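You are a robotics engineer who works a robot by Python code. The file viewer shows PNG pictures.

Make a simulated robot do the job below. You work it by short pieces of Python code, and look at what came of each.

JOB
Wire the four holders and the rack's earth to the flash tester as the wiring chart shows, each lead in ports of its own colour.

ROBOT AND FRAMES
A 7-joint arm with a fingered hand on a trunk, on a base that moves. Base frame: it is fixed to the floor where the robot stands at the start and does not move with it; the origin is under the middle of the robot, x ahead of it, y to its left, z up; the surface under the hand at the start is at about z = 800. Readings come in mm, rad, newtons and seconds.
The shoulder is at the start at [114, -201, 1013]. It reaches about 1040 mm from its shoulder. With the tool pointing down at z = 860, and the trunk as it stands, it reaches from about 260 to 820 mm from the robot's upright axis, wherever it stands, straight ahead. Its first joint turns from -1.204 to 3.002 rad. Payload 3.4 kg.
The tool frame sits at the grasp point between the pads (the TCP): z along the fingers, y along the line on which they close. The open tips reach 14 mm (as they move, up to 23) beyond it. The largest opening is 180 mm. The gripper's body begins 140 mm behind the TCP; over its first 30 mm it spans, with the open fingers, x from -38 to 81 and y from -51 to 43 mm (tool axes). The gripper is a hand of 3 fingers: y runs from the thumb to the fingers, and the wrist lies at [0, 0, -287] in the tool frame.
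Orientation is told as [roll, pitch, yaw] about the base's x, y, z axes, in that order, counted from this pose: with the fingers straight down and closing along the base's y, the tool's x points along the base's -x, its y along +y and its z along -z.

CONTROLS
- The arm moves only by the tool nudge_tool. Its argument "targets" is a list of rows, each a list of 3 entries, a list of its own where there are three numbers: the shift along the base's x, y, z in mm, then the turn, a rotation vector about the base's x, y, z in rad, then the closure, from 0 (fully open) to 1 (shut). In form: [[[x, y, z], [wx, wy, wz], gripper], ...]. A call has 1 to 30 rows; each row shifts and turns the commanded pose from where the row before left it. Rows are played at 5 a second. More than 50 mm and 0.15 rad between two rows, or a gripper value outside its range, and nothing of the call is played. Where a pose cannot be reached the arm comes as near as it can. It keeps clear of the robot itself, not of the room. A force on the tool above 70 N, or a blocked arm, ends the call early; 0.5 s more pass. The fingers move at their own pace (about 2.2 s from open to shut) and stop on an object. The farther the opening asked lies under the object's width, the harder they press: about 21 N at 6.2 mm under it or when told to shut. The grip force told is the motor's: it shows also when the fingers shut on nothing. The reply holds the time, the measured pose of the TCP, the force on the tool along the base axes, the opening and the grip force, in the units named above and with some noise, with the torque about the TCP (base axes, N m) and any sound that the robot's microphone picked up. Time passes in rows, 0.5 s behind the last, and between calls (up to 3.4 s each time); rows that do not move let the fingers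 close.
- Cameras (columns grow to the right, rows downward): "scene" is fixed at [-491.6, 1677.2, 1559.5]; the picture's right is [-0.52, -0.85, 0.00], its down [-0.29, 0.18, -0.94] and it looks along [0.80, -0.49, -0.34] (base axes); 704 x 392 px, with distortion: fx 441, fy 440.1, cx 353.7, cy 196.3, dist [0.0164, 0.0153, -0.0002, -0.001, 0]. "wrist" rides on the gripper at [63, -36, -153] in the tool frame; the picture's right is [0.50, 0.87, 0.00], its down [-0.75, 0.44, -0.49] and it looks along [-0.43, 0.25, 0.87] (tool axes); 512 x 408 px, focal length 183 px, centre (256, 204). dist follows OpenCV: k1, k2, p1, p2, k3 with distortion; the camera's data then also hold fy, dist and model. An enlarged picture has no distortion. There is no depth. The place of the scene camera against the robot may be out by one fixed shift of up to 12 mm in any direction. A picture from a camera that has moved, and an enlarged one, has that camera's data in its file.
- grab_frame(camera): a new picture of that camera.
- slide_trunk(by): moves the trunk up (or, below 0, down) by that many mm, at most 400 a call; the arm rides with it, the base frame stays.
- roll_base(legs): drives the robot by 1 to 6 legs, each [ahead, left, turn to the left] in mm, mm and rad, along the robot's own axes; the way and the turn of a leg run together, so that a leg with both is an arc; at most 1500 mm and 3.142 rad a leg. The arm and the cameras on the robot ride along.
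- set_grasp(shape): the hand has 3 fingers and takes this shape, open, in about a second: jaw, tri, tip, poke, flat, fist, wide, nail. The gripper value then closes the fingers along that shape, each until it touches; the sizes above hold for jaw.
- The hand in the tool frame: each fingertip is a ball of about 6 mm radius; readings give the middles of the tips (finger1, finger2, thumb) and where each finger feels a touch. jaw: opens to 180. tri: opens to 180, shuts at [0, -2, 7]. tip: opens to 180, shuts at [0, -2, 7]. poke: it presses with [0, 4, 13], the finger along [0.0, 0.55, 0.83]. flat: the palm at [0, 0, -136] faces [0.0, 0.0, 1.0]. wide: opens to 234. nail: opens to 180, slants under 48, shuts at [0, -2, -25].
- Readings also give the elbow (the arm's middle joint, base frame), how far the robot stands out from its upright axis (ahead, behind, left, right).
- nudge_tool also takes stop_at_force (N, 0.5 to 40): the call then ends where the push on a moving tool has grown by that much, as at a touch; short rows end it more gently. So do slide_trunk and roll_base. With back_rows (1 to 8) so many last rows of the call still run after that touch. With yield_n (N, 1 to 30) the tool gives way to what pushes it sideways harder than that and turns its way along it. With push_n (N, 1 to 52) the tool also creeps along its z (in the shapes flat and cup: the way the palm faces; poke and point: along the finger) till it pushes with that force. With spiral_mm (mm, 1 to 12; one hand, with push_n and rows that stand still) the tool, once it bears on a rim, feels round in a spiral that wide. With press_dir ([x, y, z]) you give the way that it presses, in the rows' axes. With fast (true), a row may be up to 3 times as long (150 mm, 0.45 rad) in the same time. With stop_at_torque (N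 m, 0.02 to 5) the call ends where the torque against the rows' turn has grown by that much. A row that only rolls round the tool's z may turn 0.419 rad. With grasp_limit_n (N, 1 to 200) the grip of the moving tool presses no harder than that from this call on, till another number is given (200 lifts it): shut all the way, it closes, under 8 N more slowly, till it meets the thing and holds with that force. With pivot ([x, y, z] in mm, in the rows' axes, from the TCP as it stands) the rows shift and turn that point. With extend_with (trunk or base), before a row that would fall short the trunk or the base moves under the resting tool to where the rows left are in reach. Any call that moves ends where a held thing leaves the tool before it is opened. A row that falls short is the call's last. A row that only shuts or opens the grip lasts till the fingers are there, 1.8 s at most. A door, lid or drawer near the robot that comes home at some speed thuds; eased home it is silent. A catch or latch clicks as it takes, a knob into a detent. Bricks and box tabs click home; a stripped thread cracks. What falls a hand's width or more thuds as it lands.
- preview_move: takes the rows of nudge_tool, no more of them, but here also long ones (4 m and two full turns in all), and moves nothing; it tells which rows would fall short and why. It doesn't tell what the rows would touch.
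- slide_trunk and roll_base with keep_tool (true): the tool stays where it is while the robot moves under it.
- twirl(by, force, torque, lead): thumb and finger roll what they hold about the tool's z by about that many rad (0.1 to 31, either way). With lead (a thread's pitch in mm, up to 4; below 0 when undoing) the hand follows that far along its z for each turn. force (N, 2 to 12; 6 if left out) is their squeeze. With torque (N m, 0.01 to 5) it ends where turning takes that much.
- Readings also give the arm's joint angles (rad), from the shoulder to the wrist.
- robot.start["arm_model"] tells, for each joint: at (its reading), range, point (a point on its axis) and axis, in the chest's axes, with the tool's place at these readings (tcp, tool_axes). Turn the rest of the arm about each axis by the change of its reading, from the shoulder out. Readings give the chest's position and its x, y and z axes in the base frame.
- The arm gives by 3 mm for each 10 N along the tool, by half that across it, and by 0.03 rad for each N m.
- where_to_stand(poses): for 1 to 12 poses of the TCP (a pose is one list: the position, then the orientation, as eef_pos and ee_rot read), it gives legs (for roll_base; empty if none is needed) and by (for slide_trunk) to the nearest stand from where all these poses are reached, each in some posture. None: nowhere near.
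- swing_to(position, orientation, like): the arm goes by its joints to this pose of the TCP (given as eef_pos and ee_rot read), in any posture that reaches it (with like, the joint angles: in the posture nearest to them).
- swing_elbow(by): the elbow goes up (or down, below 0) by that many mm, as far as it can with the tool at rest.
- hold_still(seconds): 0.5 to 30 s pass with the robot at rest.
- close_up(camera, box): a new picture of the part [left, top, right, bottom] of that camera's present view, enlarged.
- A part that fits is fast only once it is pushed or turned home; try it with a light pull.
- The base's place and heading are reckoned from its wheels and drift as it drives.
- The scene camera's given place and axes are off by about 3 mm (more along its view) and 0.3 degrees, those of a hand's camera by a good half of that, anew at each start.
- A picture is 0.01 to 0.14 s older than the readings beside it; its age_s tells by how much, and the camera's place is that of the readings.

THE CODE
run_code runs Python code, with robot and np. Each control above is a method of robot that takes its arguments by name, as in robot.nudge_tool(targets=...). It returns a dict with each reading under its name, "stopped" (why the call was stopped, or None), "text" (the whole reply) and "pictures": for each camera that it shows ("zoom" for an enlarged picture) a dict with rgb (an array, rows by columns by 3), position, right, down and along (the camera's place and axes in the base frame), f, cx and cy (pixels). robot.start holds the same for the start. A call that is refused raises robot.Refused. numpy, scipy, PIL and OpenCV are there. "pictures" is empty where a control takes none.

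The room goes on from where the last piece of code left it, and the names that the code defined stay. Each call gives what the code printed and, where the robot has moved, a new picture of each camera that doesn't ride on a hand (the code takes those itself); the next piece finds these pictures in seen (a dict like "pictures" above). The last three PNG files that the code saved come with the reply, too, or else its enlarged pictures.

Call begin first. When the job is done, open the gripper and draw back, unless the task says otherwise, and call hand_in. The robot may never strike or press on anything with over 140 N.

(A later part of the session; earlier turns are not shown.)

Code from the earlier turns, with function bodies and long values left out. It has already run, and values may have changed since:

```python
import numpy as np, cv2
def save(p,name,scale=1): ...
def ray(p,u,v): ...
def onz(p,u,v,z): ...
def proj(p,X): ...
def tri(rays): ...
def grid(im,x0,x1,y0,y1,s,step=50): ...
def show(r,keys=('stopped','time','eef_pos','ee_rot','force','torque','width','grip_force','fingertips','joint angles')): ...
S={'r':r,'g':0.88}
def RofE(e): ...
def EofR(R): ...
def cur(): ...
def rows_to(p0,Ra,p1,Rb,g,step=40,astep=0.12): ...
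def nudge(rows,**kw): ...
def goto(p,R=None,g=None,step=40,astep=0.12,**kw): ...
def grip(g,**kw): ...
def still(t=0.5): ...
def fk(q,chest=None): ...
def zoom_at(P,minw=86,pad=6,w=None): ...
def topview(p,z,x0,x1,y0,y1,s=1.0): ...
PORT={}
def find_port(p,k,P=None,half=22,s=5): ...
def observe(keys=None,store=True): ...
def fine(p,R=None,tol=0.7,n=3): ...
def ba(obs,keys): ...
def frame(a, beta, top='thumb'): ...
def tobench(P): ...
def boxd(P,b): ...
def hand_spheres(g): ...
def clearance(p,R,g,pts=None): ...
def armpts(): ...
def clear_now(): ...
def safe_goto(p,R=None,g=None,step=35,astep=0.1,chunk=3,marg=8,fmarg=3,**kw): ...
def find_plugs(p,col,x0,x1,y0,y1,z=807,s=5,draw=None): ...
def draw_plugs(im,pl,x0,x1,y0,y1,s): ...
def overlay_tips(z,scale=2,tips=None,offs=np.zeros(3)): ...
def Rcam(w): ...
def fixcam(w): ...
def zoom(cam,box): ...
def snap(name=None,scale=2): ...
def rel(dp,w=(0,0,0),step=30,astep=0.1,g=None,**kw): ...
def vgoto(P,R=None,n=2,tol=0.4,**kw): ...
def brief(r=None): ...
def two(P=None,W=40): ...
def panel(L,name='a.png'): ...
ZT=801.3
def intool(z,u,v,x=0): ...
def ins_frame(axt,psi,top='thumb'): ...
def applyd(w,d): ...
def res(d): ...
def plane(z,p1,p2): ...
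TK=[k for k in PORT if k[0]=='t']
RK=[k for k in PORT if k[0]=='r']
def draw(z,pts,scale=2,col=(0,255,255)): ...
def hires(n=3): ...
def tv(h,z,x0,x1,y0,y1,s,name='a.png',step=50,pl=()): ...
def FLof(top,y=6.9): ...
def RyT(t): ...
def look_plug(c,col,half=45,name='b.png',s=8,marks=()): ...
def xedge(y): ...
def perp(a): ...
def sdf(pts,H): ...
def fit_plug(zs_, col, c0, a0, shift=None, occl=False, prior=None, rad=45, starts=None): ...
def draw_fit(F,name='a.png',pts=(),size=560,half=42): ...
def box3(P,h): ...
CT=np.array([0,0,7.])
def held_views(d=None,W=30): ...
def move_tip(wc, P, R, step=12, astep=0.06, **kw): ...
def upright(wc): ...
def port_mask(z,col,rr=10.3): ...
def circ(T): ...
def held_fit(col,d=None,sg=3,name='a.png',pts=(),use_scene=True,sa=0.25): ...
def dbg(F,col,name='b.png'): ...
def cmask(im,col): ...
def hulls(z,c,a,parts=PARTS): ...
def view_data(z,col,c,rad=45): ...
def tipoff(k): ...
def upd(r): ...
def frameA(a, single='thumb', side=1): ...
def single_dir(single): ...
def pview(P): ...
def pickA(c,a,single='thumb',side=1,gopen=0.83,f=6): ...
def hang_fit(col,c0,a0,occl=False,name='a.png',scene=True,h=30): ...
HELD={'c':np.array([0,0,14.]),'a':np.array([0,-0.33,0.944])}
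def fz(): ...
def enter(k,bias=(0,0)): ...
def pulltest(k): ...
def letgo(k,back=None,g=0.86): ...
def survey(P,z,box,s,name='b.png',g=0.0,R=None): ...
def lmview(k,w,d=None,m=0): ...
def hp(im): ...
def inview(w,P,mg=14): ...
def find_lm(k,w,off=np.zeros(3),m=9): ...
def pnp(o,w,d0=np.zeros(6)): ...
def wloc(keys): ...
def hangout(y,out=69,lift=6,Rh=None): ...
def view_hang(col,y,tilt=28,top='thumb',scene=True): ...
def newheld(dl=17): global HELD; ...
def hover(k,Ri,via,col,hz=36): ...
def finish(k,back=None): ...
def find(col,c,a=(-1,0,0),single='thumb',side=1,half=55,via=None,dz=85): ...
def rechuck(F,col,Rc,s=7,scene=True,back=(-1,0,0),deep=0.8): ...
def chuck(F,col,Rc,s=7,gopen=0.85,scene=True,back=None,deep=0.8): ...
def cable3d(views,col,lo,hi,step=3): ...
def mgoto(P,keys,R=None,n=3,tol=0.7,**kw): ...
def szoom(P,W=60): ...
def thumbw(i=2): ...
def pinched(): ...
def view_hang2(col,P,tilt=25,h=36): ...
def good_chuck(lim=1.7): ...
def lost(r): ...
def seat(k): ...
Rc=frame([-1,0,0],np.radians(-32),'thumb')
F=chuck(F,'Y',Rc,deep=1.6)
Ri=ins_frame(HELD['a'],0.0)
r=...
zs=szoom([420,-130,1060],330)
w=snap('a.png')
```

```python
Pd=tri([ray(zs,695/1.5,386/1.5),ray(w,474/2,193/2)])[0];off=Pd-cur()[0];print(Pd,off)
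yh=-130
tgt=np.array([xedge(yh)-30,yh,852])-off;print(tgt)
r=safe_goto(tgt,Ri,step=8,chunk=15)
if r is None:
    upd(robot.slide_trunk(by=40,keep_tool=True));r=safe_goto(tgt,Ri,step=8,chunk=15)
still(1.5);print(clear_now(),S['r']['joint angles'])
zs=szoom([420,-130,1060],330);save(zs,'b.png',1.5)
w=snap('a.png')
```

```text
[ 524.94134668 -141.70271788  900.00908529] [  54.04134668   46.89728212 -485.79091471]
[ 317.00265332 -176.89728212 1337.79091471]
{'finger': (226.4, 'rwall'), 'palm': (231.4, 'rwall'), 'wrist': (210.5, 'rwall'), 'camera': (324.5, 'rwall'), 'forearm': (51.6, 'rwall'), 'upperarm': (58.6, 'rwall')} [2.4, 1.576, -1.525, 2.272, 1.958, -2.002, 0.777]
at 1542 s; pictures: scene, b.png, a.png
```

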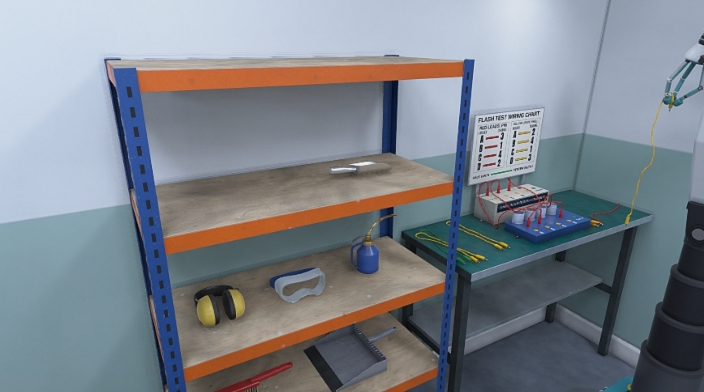

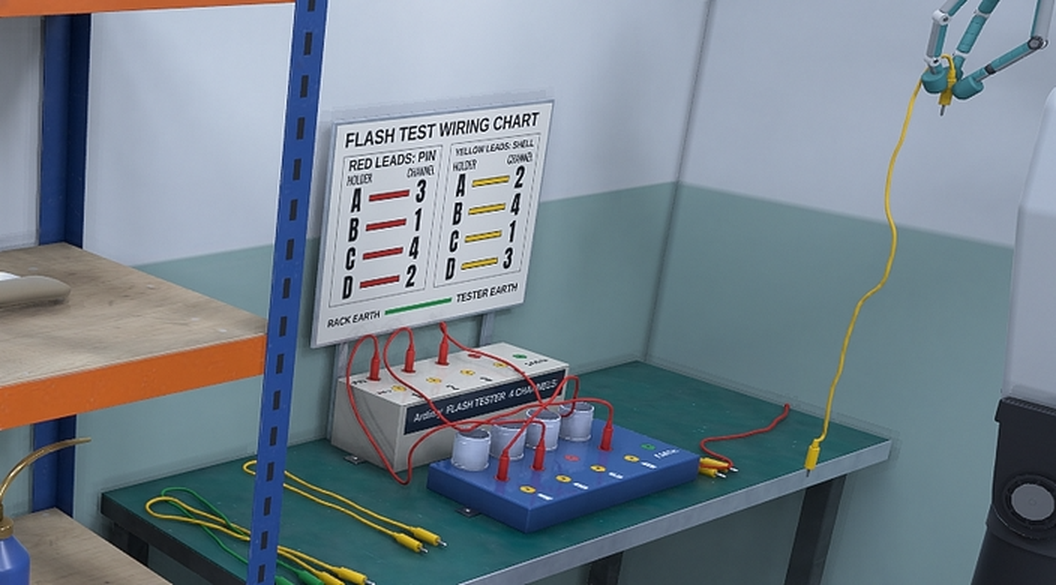

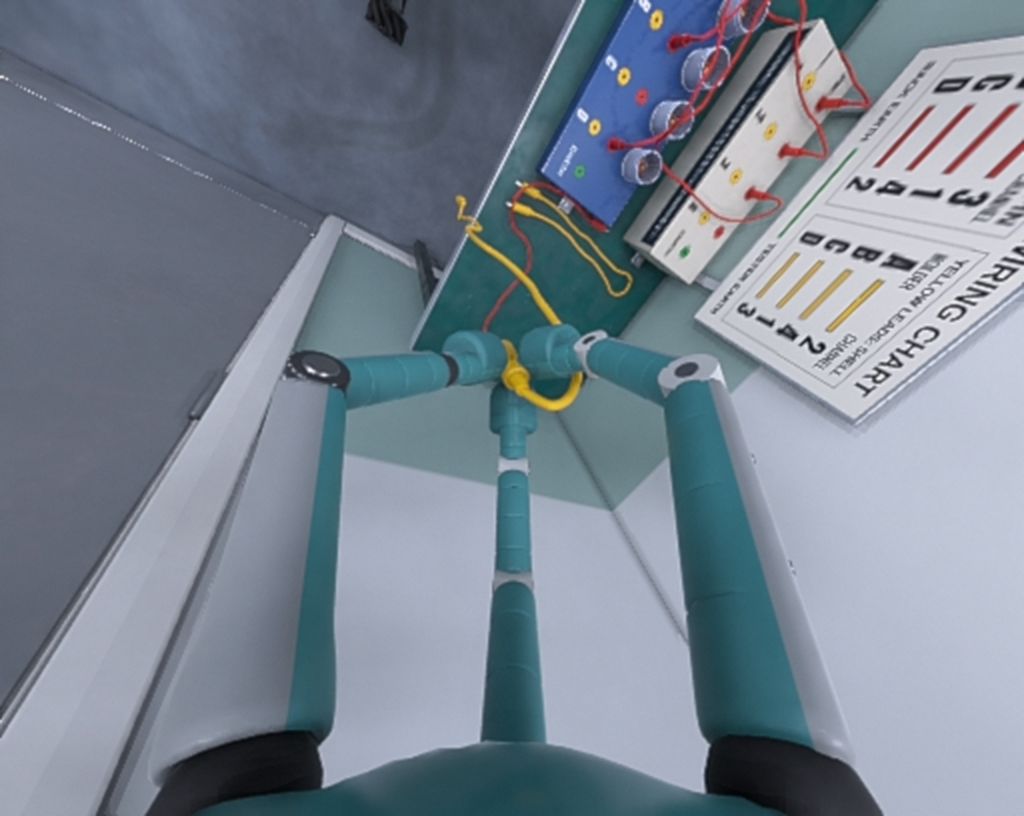

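```python
r=safe_goto([322,-172,1260],Ri,step=12,chunk=10)
r=upd(robot.slide_trunk(by=-100,keep_tool=True))
for P_ in [[335,-160,1205],[400,-40,1200],[490,15,1180],[600,60,1118]]:
    r=safe_goto(P_,Ri,step=12,chunk=10)
    if r is None: break
good_chuck()
if r is not None: F=hover('tY3',Ri,[[680,85,1070]],'Y')
```

```text
NOTE: out of reach, approached as far as the arm can: row 1
chuck ok True [-0.3 -0.2] 9.5
time: 1574.0 | eef_pos: [718.8, 93.7, 979.8] | ee_rot: [0.295, -0.001, -1.572] | force: [-0.2, -0.7, -0.1] | mean force: [0.09, -0.03, -0.15] | torque: [-0.03, -0.01, -0.02] | width: 11.6 | grip_force: 14.1 | fingertips: [[8.7, 2.8, 7.1], [-8.7, 4.1, 6.3], [0.2, -9.7, 4.3]] | touch: [[5.9, 2.9, 5.7], [-5.1, 3.5, 6.3], [-0.4, -5.8, 5.5]]
{'finger': (62.7, 'chart'), 'palm': (80.0, 'chart'), 'wrist': (95.5, 'chart'), 'camera': (143.5, 'chart'), 'forearm': (107.5, 'chart'), 'upperarm': (286.5, 'rwall')}
[ 4.97e-01 -1.97e+00 -4.70e-02 -1.00e-03 -1.00e-03  1.00e-03] (7, 0.13)
held c [ 0.51 -1.74 11.86] a [-0.039 -0.254  0.966] tip [-0.63 -9.1  39.89] circ [-0.3 -0.2] world a [ 0.038 -0.038 -0.999] sh [ 0.27 -0.74 -0.14] [(173, 511), (176, 328)]
tip-port [ 0.4 -0.7 36.5]
at 1574 s; pictures: scene, a.png, b.png
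```

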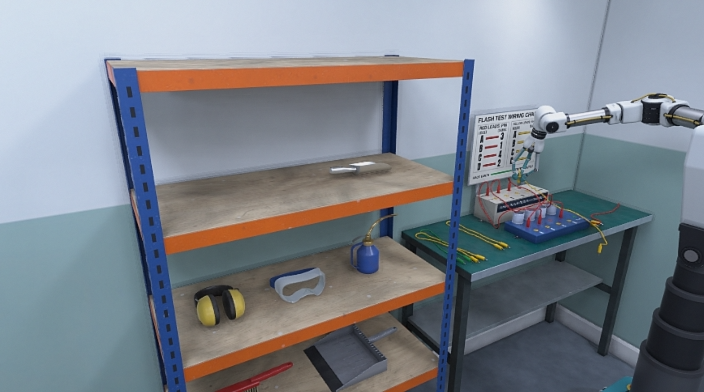

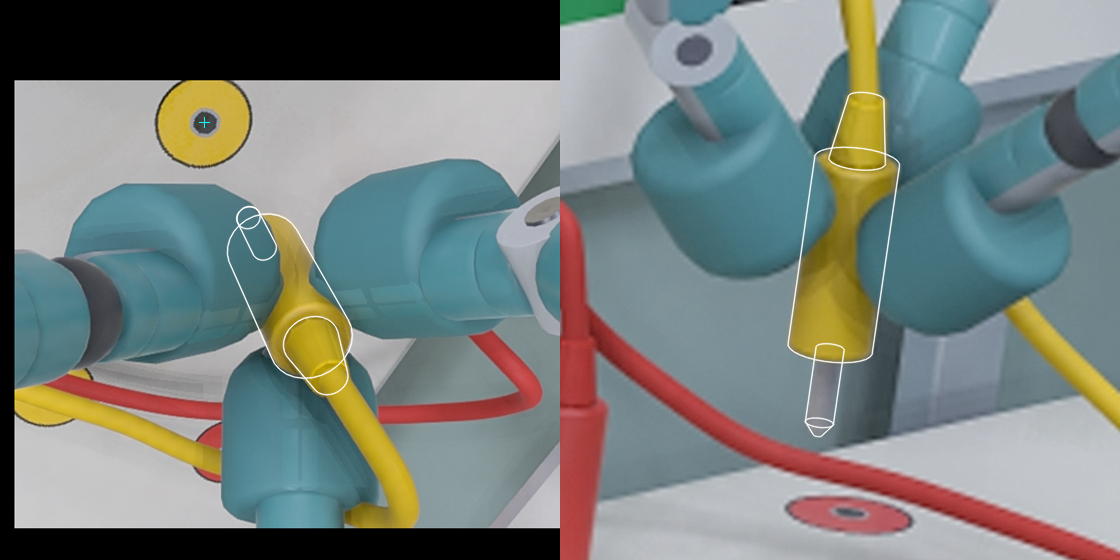

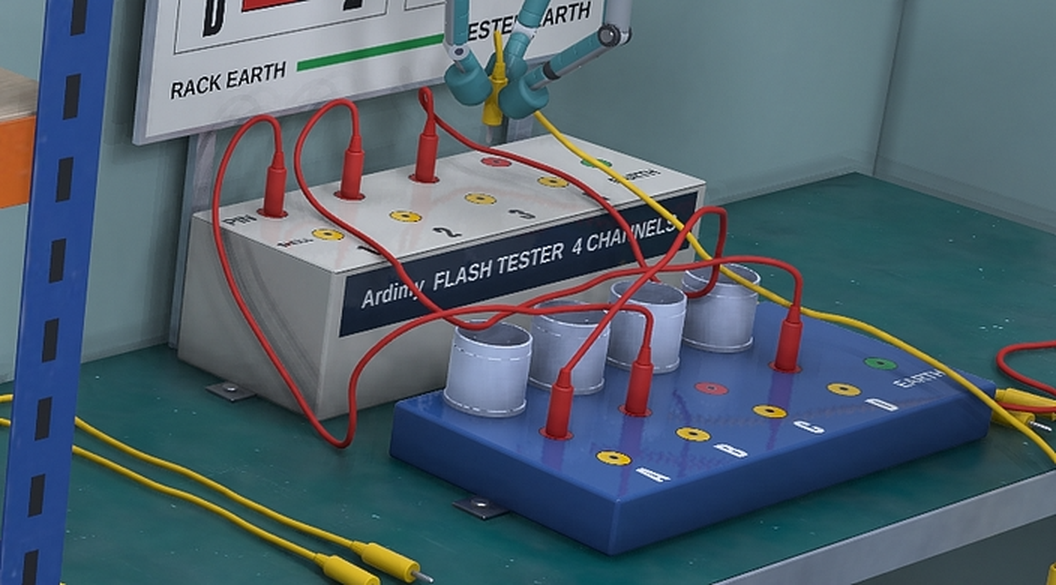

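```python
ok=finish('tY3');print(clear_now())
```

```text
hover [0.19 0.15 4.11] (7, 0.17) tilt 3.0
STOP: stopped in row 10: the force on the tool changed by as much as was ask
enter [ 0.24 -0.15 -5.78] (7, 0.15) f 0.16
NOTE: heard: snap
seat [(-6.2, 3.9), (-9.1, 4.2), (-10.0, 6.2), ('grip', -0.6), (-10.9, 7.8), (-11.3, 9.7), (-11.9, 11.7), (-12.6, 13.4), (-13.5, 16.3), (-17.0, 13.6)] [  0.8   0.  -17. ]
time: 1596.0 | eef_pos: [721.1, 90.7, 926.1] | ee_rot: [0.264, 0.039, -1.572] | force: [-2.4, -0.4, 14.7] | mean force: [-2.4, -0.92, 13.56] | torque: [0.01, -0.02, 0.02] | width: 13.4 | grip_force: 20.6 | fingertips: [[8.7, 3.8, 5.8], [-7.3, 7.4, 5.6], [1.0, -7.1, 3.6]] | touch: [[5.7, 4.8, 6.4], [-4.2, 5.1, 5.1], [-0.6, -4.4, 5.4]]
pull [10.5, 5.8, 3.7, 2.7, 1.4, 0.0, -2.7] [  0.5  -0.1 -15.5]
holds True
{'finger': (103.0, 'tester'), 'palm': (120.1, 'chart'), 'wrist': (133.0, 'chart'), 'camera': (184.0, 'chart'), 'forearm': (144.4, 'chart'), 'upperarm': (246.0, 'rwall')}
at 1612 s; pictures: scene, a.png, b.png
```

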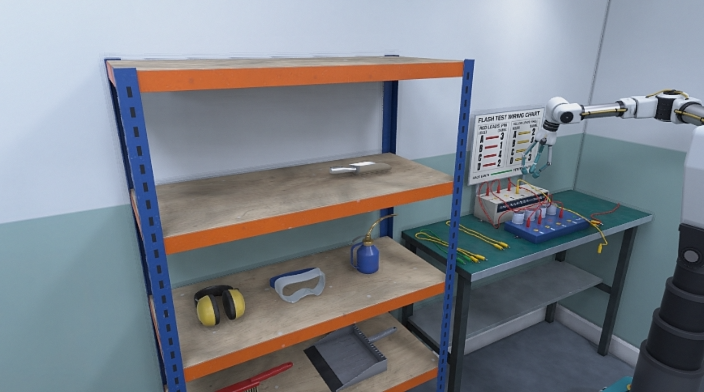

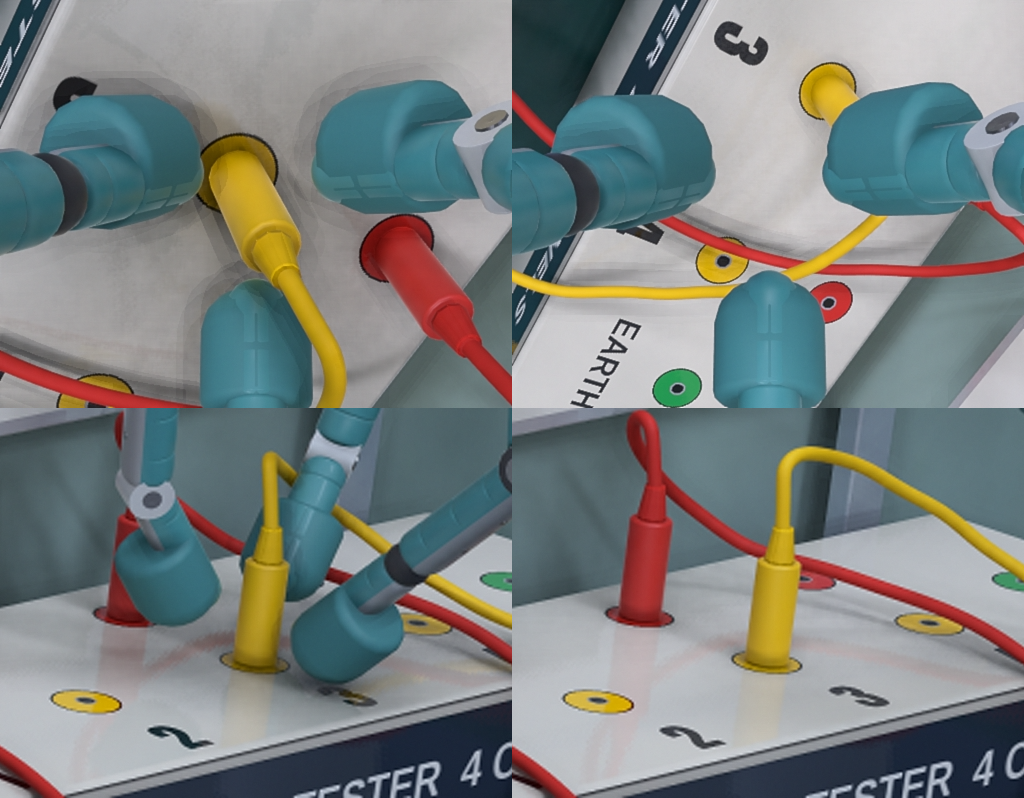

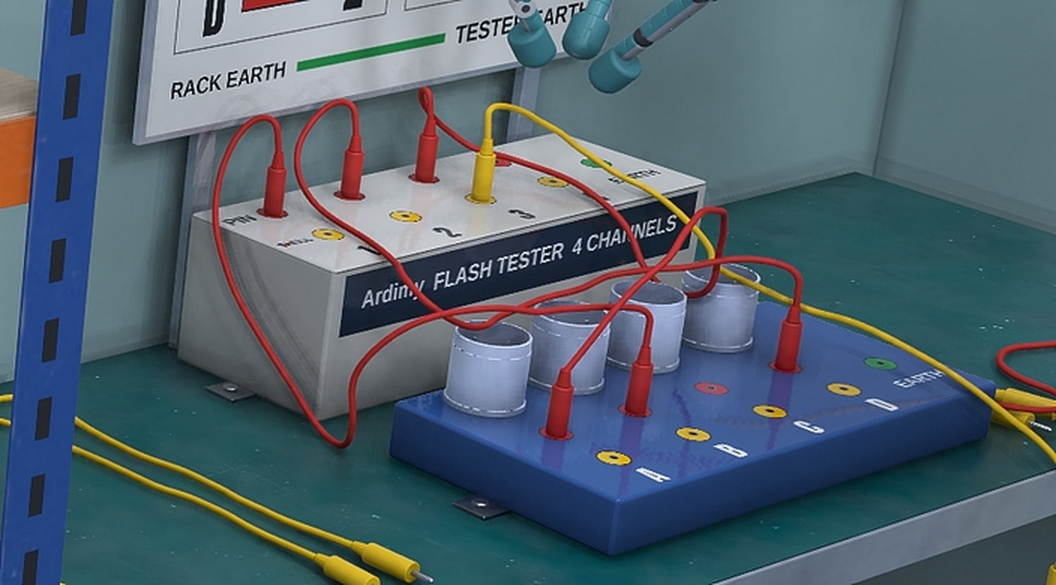

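```python
Rv=frame([-1,0,0],np.radians(-17),'thumb')
for P_ in [[520,-20,1030],[420,-80,930],[345,-70,850]]:
    r=safe_goto(P_,Rv,g=0.6)
    if r is None: break
if r is not None:
    F=view_hang2('Y',[385,-45,730])
save(szoom([420,-50,780],90),'b.png',1.5)
```

```text
{'finger': (36.9, 'table'), 'palm': (145.9, 'table'), 'wrist': (244.4, 'table'), 'camera': (183.5, 'table'), 'forearm': (62.6, 'rwall'), 'upperarm': (69.6, 'rwall')} [1.159, 1.424, -2.126, 2.435, 0.185, -0.993, 1.541]
hang [393.4 -50.1 725.3] [-0.006 -0.001 -1.   ] [ 1.8 -4.  -0.1] [(175, 328), (322, 428)]
at 1621 s; pictures: scene, a.png, b.png
```

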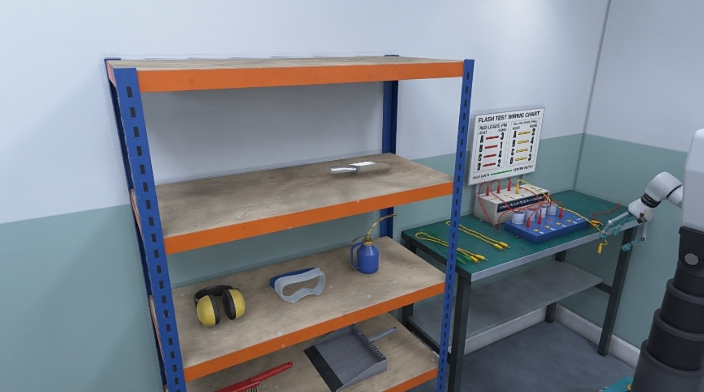

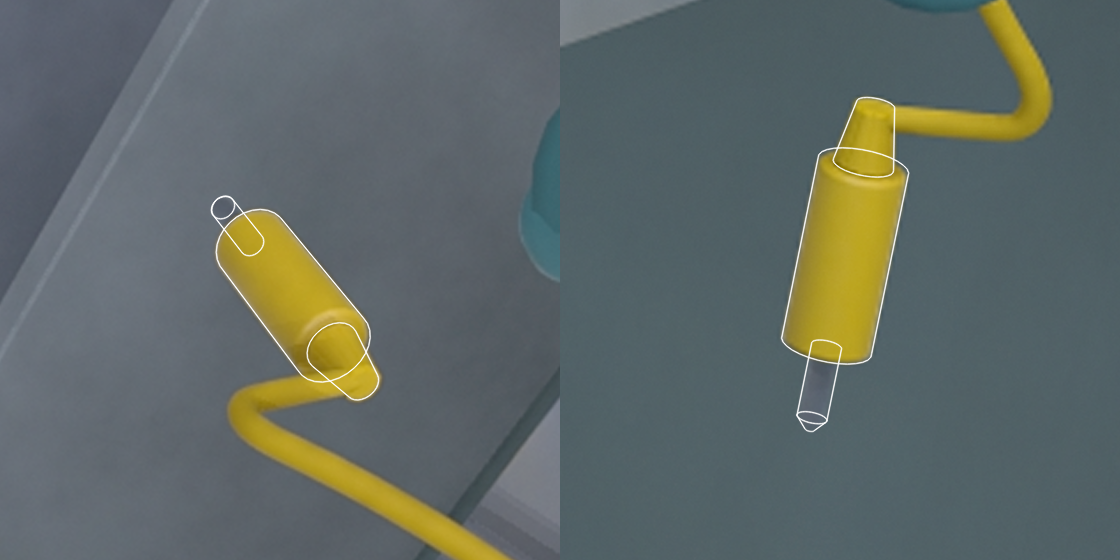

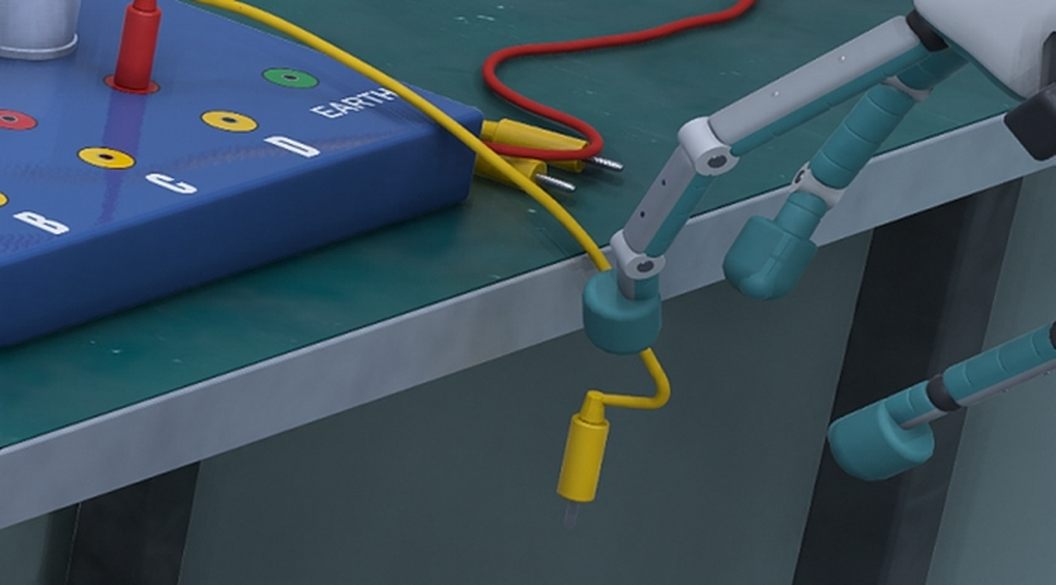

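```python
for t in (32,36,40):
    Rc=frame([-1,0,0],np.radians(-t),'thumb');print(t,clearance(F['c']-F['a']*7-Rc@CT+[1.6,0,0],Rc,0.78))
Rc=frame([-1,0,0],np.radians(-36),'thumb')
F=chuck(F,'Y',Rc,deep=1.6,gopen=0.78);print(clear_now(),S['r']['joint angles'])
```

```text
32 {'finger': (-6.2, 'table'), 'palm': (74.5, 'table'), 'wrist': (172.6, 'table'), 'camera': (116.3, 'table')}
36 {'finger': (-3.9, 'table'), 'palm': (78.8, 'table'), 'wrist': (176.4, 'table'), 'camera': (121.1, 'table')}
40 {'finger': (-2.2, 'table'), 'palm': (83.3, 'table'), 'wrist': (180.5, 'table'), 'camera': (125.9, 'table')}
plan {'finger': (-2.3, 'table'), 'palm': (80.2, 'table'), 'wrist': (177.6, 'table'), 'camera': (122.6, 'table')}
hang [396.4 -51.6 723.9] [-0.048  0.011 -0.999] [ 3.7 -3.9 -0.1] [(256, 407), (104, 183)]
STOP: stopped in row 7: the force on the tool changed by as much as was aske
hang [394.1 -50.3 725.8] [-0.    -0.004 -1.   ] [ 2.1 -3.1 -0.2] [(204, 405), (304, 419)]
at [ 0.6 -0.1 -1.4]
time: 1636.9 | eef_pos: [390.3, -51.4, 737.2] | ee_rot: [0.626, -0.002, -1.567] | force: [-0.4, -0.2, -0.1] | mean force: [-0.28, -0.22, -0.06] | torque: [0.0, 0.01, -0.01] | width: 10.1 | grip_force: 13.7 | fingertips: [[8.9, 4.8, 6.9], [-9.3, 4.7, 7.7], [0.6, -7.2, 5.9]] | touch: [[6.2, 4.4, 5.5], [-5.4, 4.1, 6.5], [-0.1, -4.3, 7.1]]
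chuck ok False [-0.2  2.2] 9.4
hang [395.4 -51.  726.2] [-0.003 -0.004 -1.   ] [ 2.9 -2.1 -0.2] [(193, 390), (290, 418)]
at [-0.2  0.4 -0.6]
time: 1645.6 | eef_pos: [393.0, -52.5, 738.5] | ee_rot: [0.626, -0.003, -1.57] | force: [0.4, 0.1, -0.2] | mean force: [-0.15, -0.08, 0.14] | torque: [0.01, -0.03, 0.0] | width: 11.6 | grip_force: 13.8 | fingertips: [[8.5, 3.6, 6.4], [-8.7, 4.7, 7.6], [-0.1, -9.3, 5.2]] | touch: [[4.5, 2.7, 5.3], [-6.2, 4.4, 6.0], [-0.5, -5.1, 6.0]]
chuck ok True [-0.4  0.2] 9.5
{'finger': (-2.1, 'table'), 'palm': (77.3, 'table'), 'wrist': (175.2, 'table'), 'camera': (119.1, 'table'), 'forearm': (78.8, 'rwall'), 'upperarm': (85.8, 'rwall')} [1.037, 1.286, -2.15, 2.147, -0.229, -0.862, 1.873]
at 1646 s; pictures: scene, c.png
```

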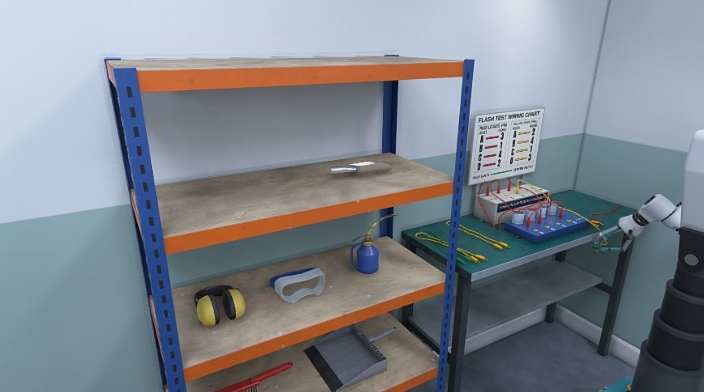

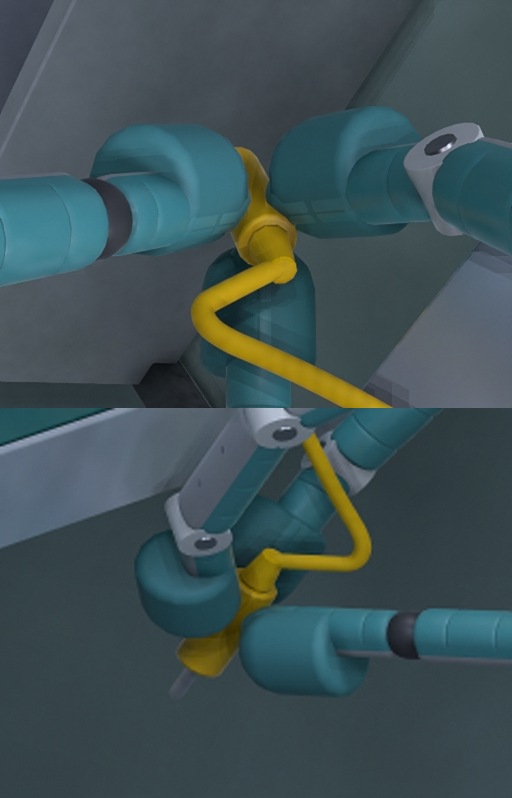

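```python
newheld();Ri=ins_frame(HELD['a'],0.0)
r=rel([-16,0,2],step=6,stop_at_force=3);r=rel([-5,0,45],step=10,stop_at_force=3)
F=hover('rYD',Ri,[[375,-58,868],[440,-50,940],[480,10,975]],'Y');print(S['r']['joint angles']);good_chuck()
```

```text
time: 1659.0 | eef_pos: [494.7, 28.9, 917.9] | ee_rot: [0.297, 0.002, -1.57] | force: [0.1, 0.2, 0.4] | mean force: [-0.25, 0.17, 0.18] | torque: [-0.04, 0.01, 0.0] | width: 11.0 | grip_force: 14.1 | fingertips: [[7.8, 3.9, 5.8], [-8.9, 6.6, 6.5], [0.2, -7.8, 5.1]] | touch: [[5.2, 2.6, 5.8], [-6.0, 4.9, 6.3], [-0.4, -4.8, 6.3]]
{'finger': (68.1, 'holders'), 'palm': (173.4, 'holders'), 'wrist': (272.4, 'holders'), 'camera': (200.0, 'rack'), 'forearm': (122.7, 'rwall'), 'upperarm': (129.7, 'rwall')}
[ 9.140e-01 -3.371e+00  4.570e-01 -0.000e+00 -1.000e-03  1.000e-03] (6, 0.22)
held c [-0.65 -0.8  12.83] a [-0.035 -0.241  0.97 ] tip [-1.66 -7.8  40.95] circ [-1.2  1.4] world a [ 0.052 -0.032 -0.998] sh [ 0.25 -0.75 -0.12] [(167, 660), (169, 578)]
tip-port [ 3.3 -3.1 36.8]
[1.508, 1.061, -1.81, 2.241, 1.049, -1.26, 1.283]
chuck ok True [-1.2  1.4] 9.3
at 1659 s; pictures: scene, a.png, b.png
```

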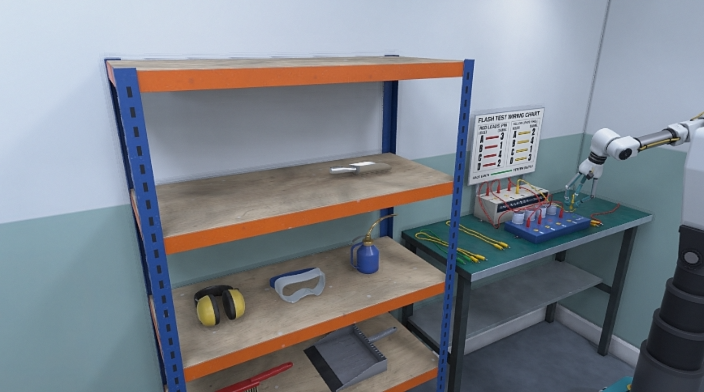

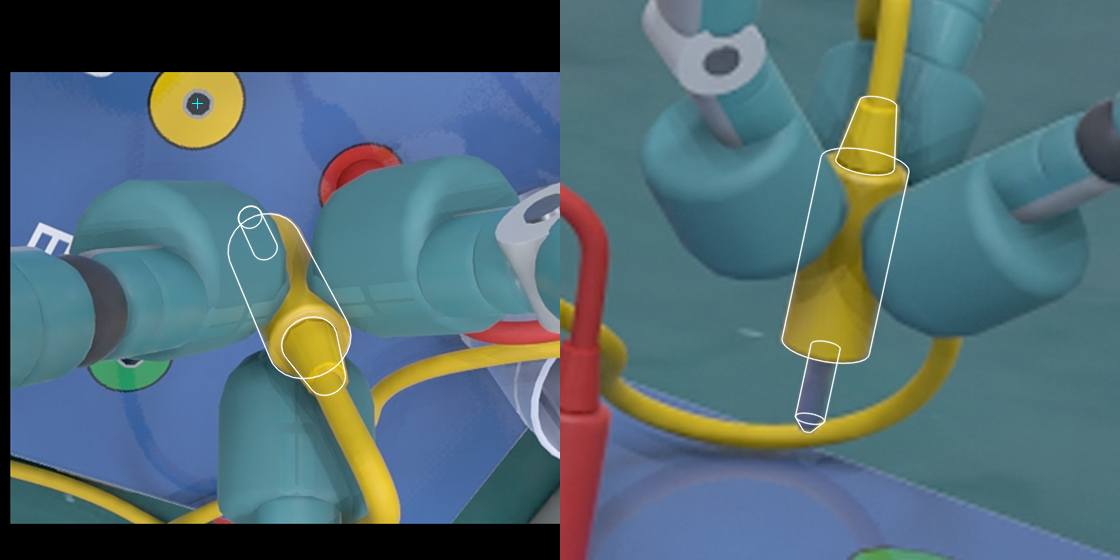

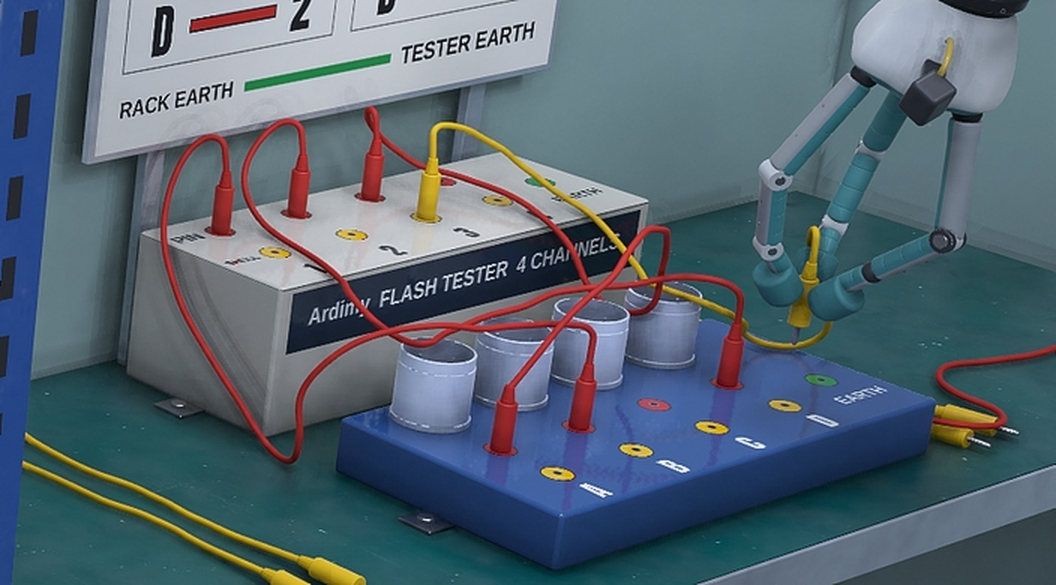

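```python
ok=finish('rYD');print(clear_now())
```

```text
hover [-0.04 -0.4   2.96] (7, 0.26) tilt 3.4
STOP: stopped in row 10: the force on the tool changed by as much as was ask
enter [-0.14 -0.29 -5.82] (7, 0.28) f 1.19
STOP: stopped in row 2: the force on the tool changed by as much as was aske
seat [(-6.3, 4.5), (-9.1, 4.0), (-10.0, 6.2), ('grip', 1.5), (-13.3, 1.0), (-13.4, 4.7), (-13.7, 7.7), (-14.2, 9.7), (-15.8, 12.2), (-18.2, 11.4), (-19.7, 12.5), (-21.8, 12.6)] [ -1.8  -7.  -21.8]
time: 1682.0 | eef_pos: [493.9, 24.2, 858.0] | ee_rot: [0.248, 0.028, -1.581] | force: [-6.6, -14.7, 12.8] | mean force: [-5.76, -15.09, 12.56] | torque: [-0.01, -0.06, -0.05] | width: 7.5 | grip_force: 21.4 | fingertips: [[7.2, -7.3, 2.9], [-1.4, 4.1, 4.3], [0.8, -2.2, 2.8]] | touch: [-, [1.6, 2.4, 4.7], -]
pull [8.1, 3.9, 2.3, 0.8, -1.3, -1.6, -3.5] [ -2.6  -5.5 -16.5]
STOP: stopped in row 1: the held thing left the tool; the commanded pose is 
holds True
{'finger': (109.3, 'rack'), 'palm': (226.7, 'rack'), 'wrist': (323.5, 'holders'), 'camera': (250.8, 'rack'), 'forearm': (100.2, 'rwall'), 'upperarm': (107.2, 'rwall')}
at 1699 s; pictures: scene, a.png, b.png
```

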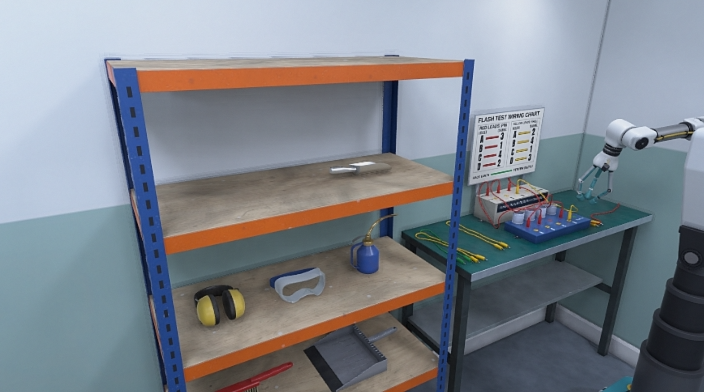

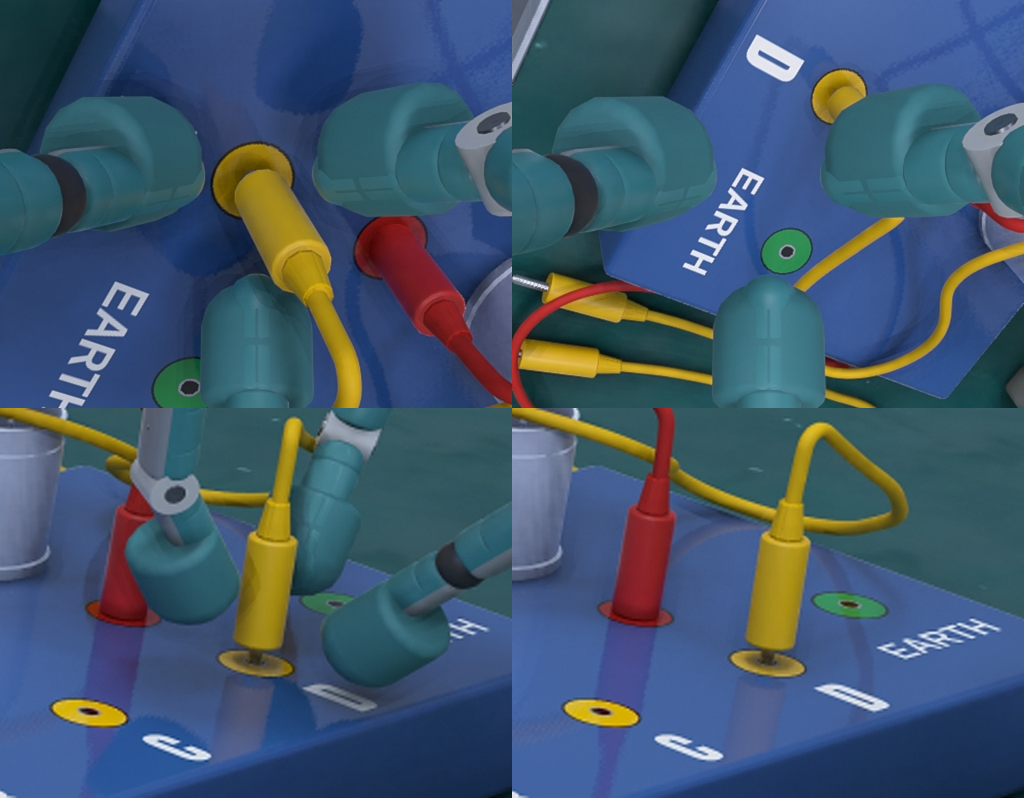

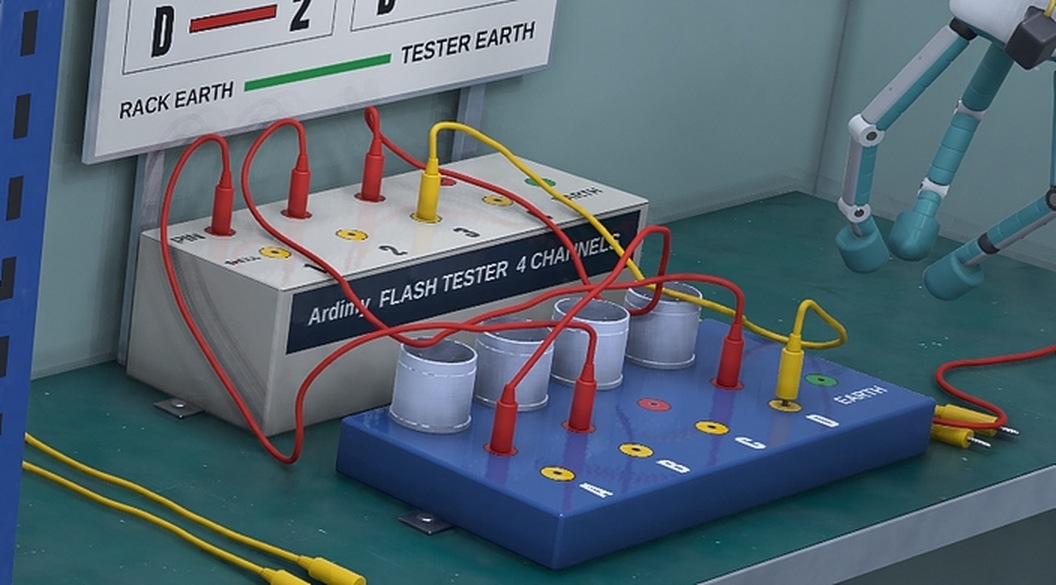

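```python
def regrip(k,gap,Rg=None,s=7):
    global HELD
    newheld(15);Rg=ins_frame(HELD['a'],0.0);keys=TK if k[0]=='t' else RK
    Cp=PORT[k]+[0,0,gap+15+s];Pg=Cp-Rg@np.array([0,-0.6,7.])
    grip(0.84)
    mgoto(Pg+[-30,0,40],keys,Rg,n=2,step=12,stop_at_force=2)
    mgoto(Pg+[-7,0,22],keys,Rg,n=2,step=6,stop_at_force=2)
    mgoto(Pg,keys,Rg,n=5,tol=0.5,step=4,stop_at_force=2)
    S['g']=1.0
    r=upd(robot.nudge_tool(targets=[[[0,0,0],[0,0,0],1.0]]*3,grasp_limit_n=6))
    r=upd(robot.nudge_tool(targets=[[[0,0,0],[0,0,0],1.0]]*4,grasp_limit_n=14));brief()
    wc,d,q=wloc(keys);HELD['a']=wc['R'].T@np.array([0,0,-1.]);HELD['tip']=wc['R'].T@(PORT[k]+[0,0,gap-14]-wc['tcp']);HELD['c']=HELD['tip']-29*HELD['a']
    return good_chuck()
print(regrip('rYD',4))
panel([two()],'a.png')
```

```text
mgoto [-0.4  0.1  0.2] (7, 0.22)
mgoto [-0.4 -0.   0.4] (7, 0.22)
mgoto [0.3 0.3 0.2] (6, 0.18)
time: 1708.0 | eef_pos: [495.2, 30.2, 870.1] | ee_rot: [0.267, 0.002, -1.57] | force: [-1.4, 0.3, 0.4] | mean force: [-0.58, 0.25, 0.04] | torque: [0.01, 0.0, -0.01] | width: 8.5 | grip_force: 9.9 | fingertips: [[8.2, 5.0, 7.1], [-10.0, 5.2, 7.3], [-0.1, -9.3, 5.8]] | touch: [[3.8, 3.2, 7.1], [-5.4, 3.9, 7.2], [0.4, -5.4, 7.8]]
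chuck ok True [-0.9  0.8] 10.1
True
at 1708 s; pictures: scene, a.png
```

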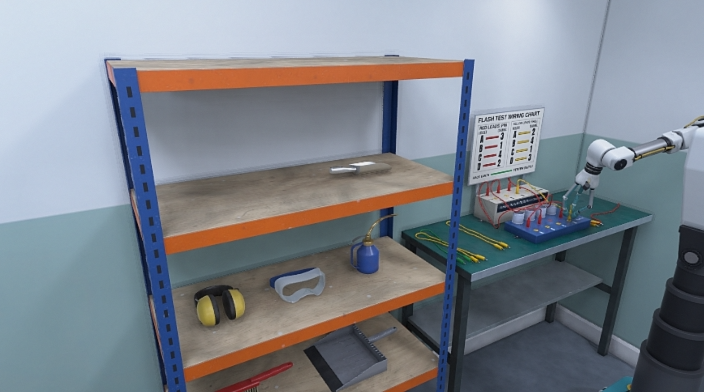

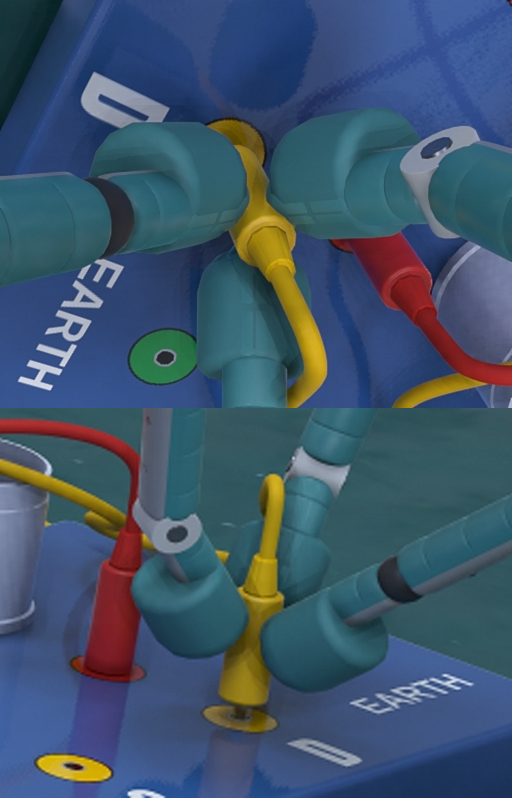

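```python
_upd0=upd
def upd(r):
    if 'heard' in r['text']: S.setdefault('heard',[]).extend([l for l in r['text'].split('\n') if l.startswith('heard')])
    return _upd0(r)
def seat(k,first=(3,3)):
    log=[];S['heard']=[]
    for i in range(16):
        r=rel([0,0,-(first[i] if i<len(first) else 2)],step=1,stop_at_force=9)
        if lost(r): print('LOST',log);return False
        f=fz();e,wc,d,q=tipoff(k);cc=circ(S['r']['fingertips']);log.append((round(float(e[2]),1),round(f,1),round(float(cc[1]),1)))
        if lost(S['r']): print('LOST',log);return False
        snapped=any('snap' in h for h in S['heard'])
        if np.hypot(*S['r']['mean force'][:2])>7 or np.hypot(*e[:2])>2.5: print('SIDE');break
        if (snapped and f>11) or f>21 or e[2]<-21: break
    print('seat',log,e.round(1));brief()
    return any('snap' in h for h in S['heard'])
k='rYD'
ok=seat(k,first=())
panel([two()],'a.png')
```

```text
NOTE: heard: snap
seat [(-10.4, 2.5, 1.8), (-11.1, 6.2, 1.8), (-11.6, 8.1, 1.8), (-12.6, 11.4, 1.8), (-13.4, 13.2, 1.2), (-14.1, 15.1, 2.0), (-17.5, 12.1, 1.1)] [  0.3   0.6 -17.5]
time: 1716.3 | eef_pos: [494.9, 31.0, 863.8] | ee_rot: [0.275, -0.001, -1.571] | force: [-1.9, -1.6, 11.9] | mean force: [-3.17, -0.65, 12.07] | torque: [0.01, -0.03, -0.01] | width: 9.5 | grip_force: 13.8 | fingertips: [[7.0, 4.4, 6.3], [-9.5, 6.2, 7.7], [0.9, -7.9, 6.1]] | touch: [[4.8, 4.5, 7.2], [-6.9, 4.1, 6.2], [-0.5, -4.8, 6.9]]
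at 1716 s; pictures: scene, a.png
```

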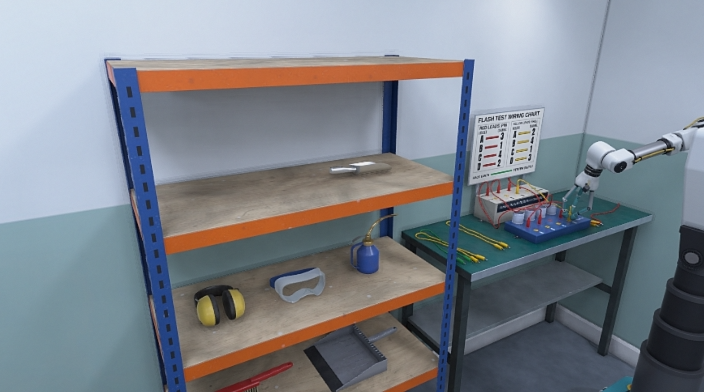

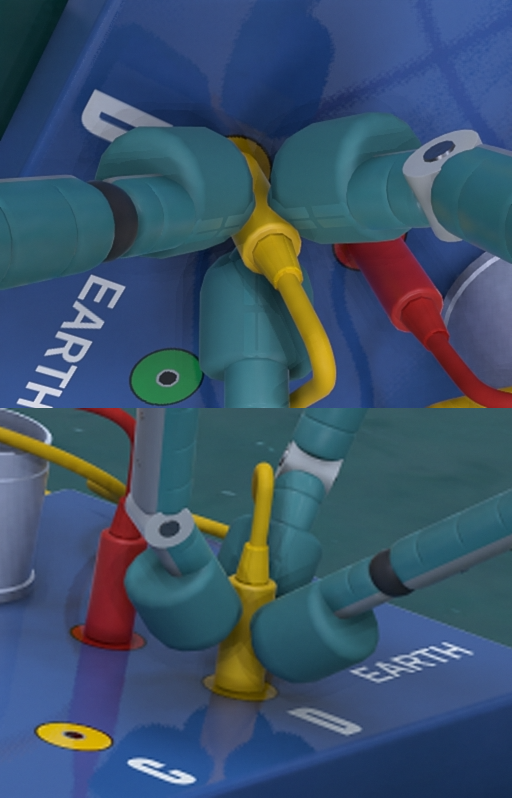

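```python
ok=pulltest(k);print('holds',ok)
if ok:
    letgo(k)
    h=survey([500,-150,1020],ZT+4,(390,830,-470,20),2.1,'b.png',g=0.0,R=frame([-1,0,0],np.radians(-5),'thumb'))
    save(h,'c.png',0.8)
```

```text
pull [7.5, 3.0, 1.5, -0.1, -0.3, -3.3] [  1.   -0.4 -14.4]
holds True
at 1737 s; pictures: scene, a.png, b.png, c.png
```

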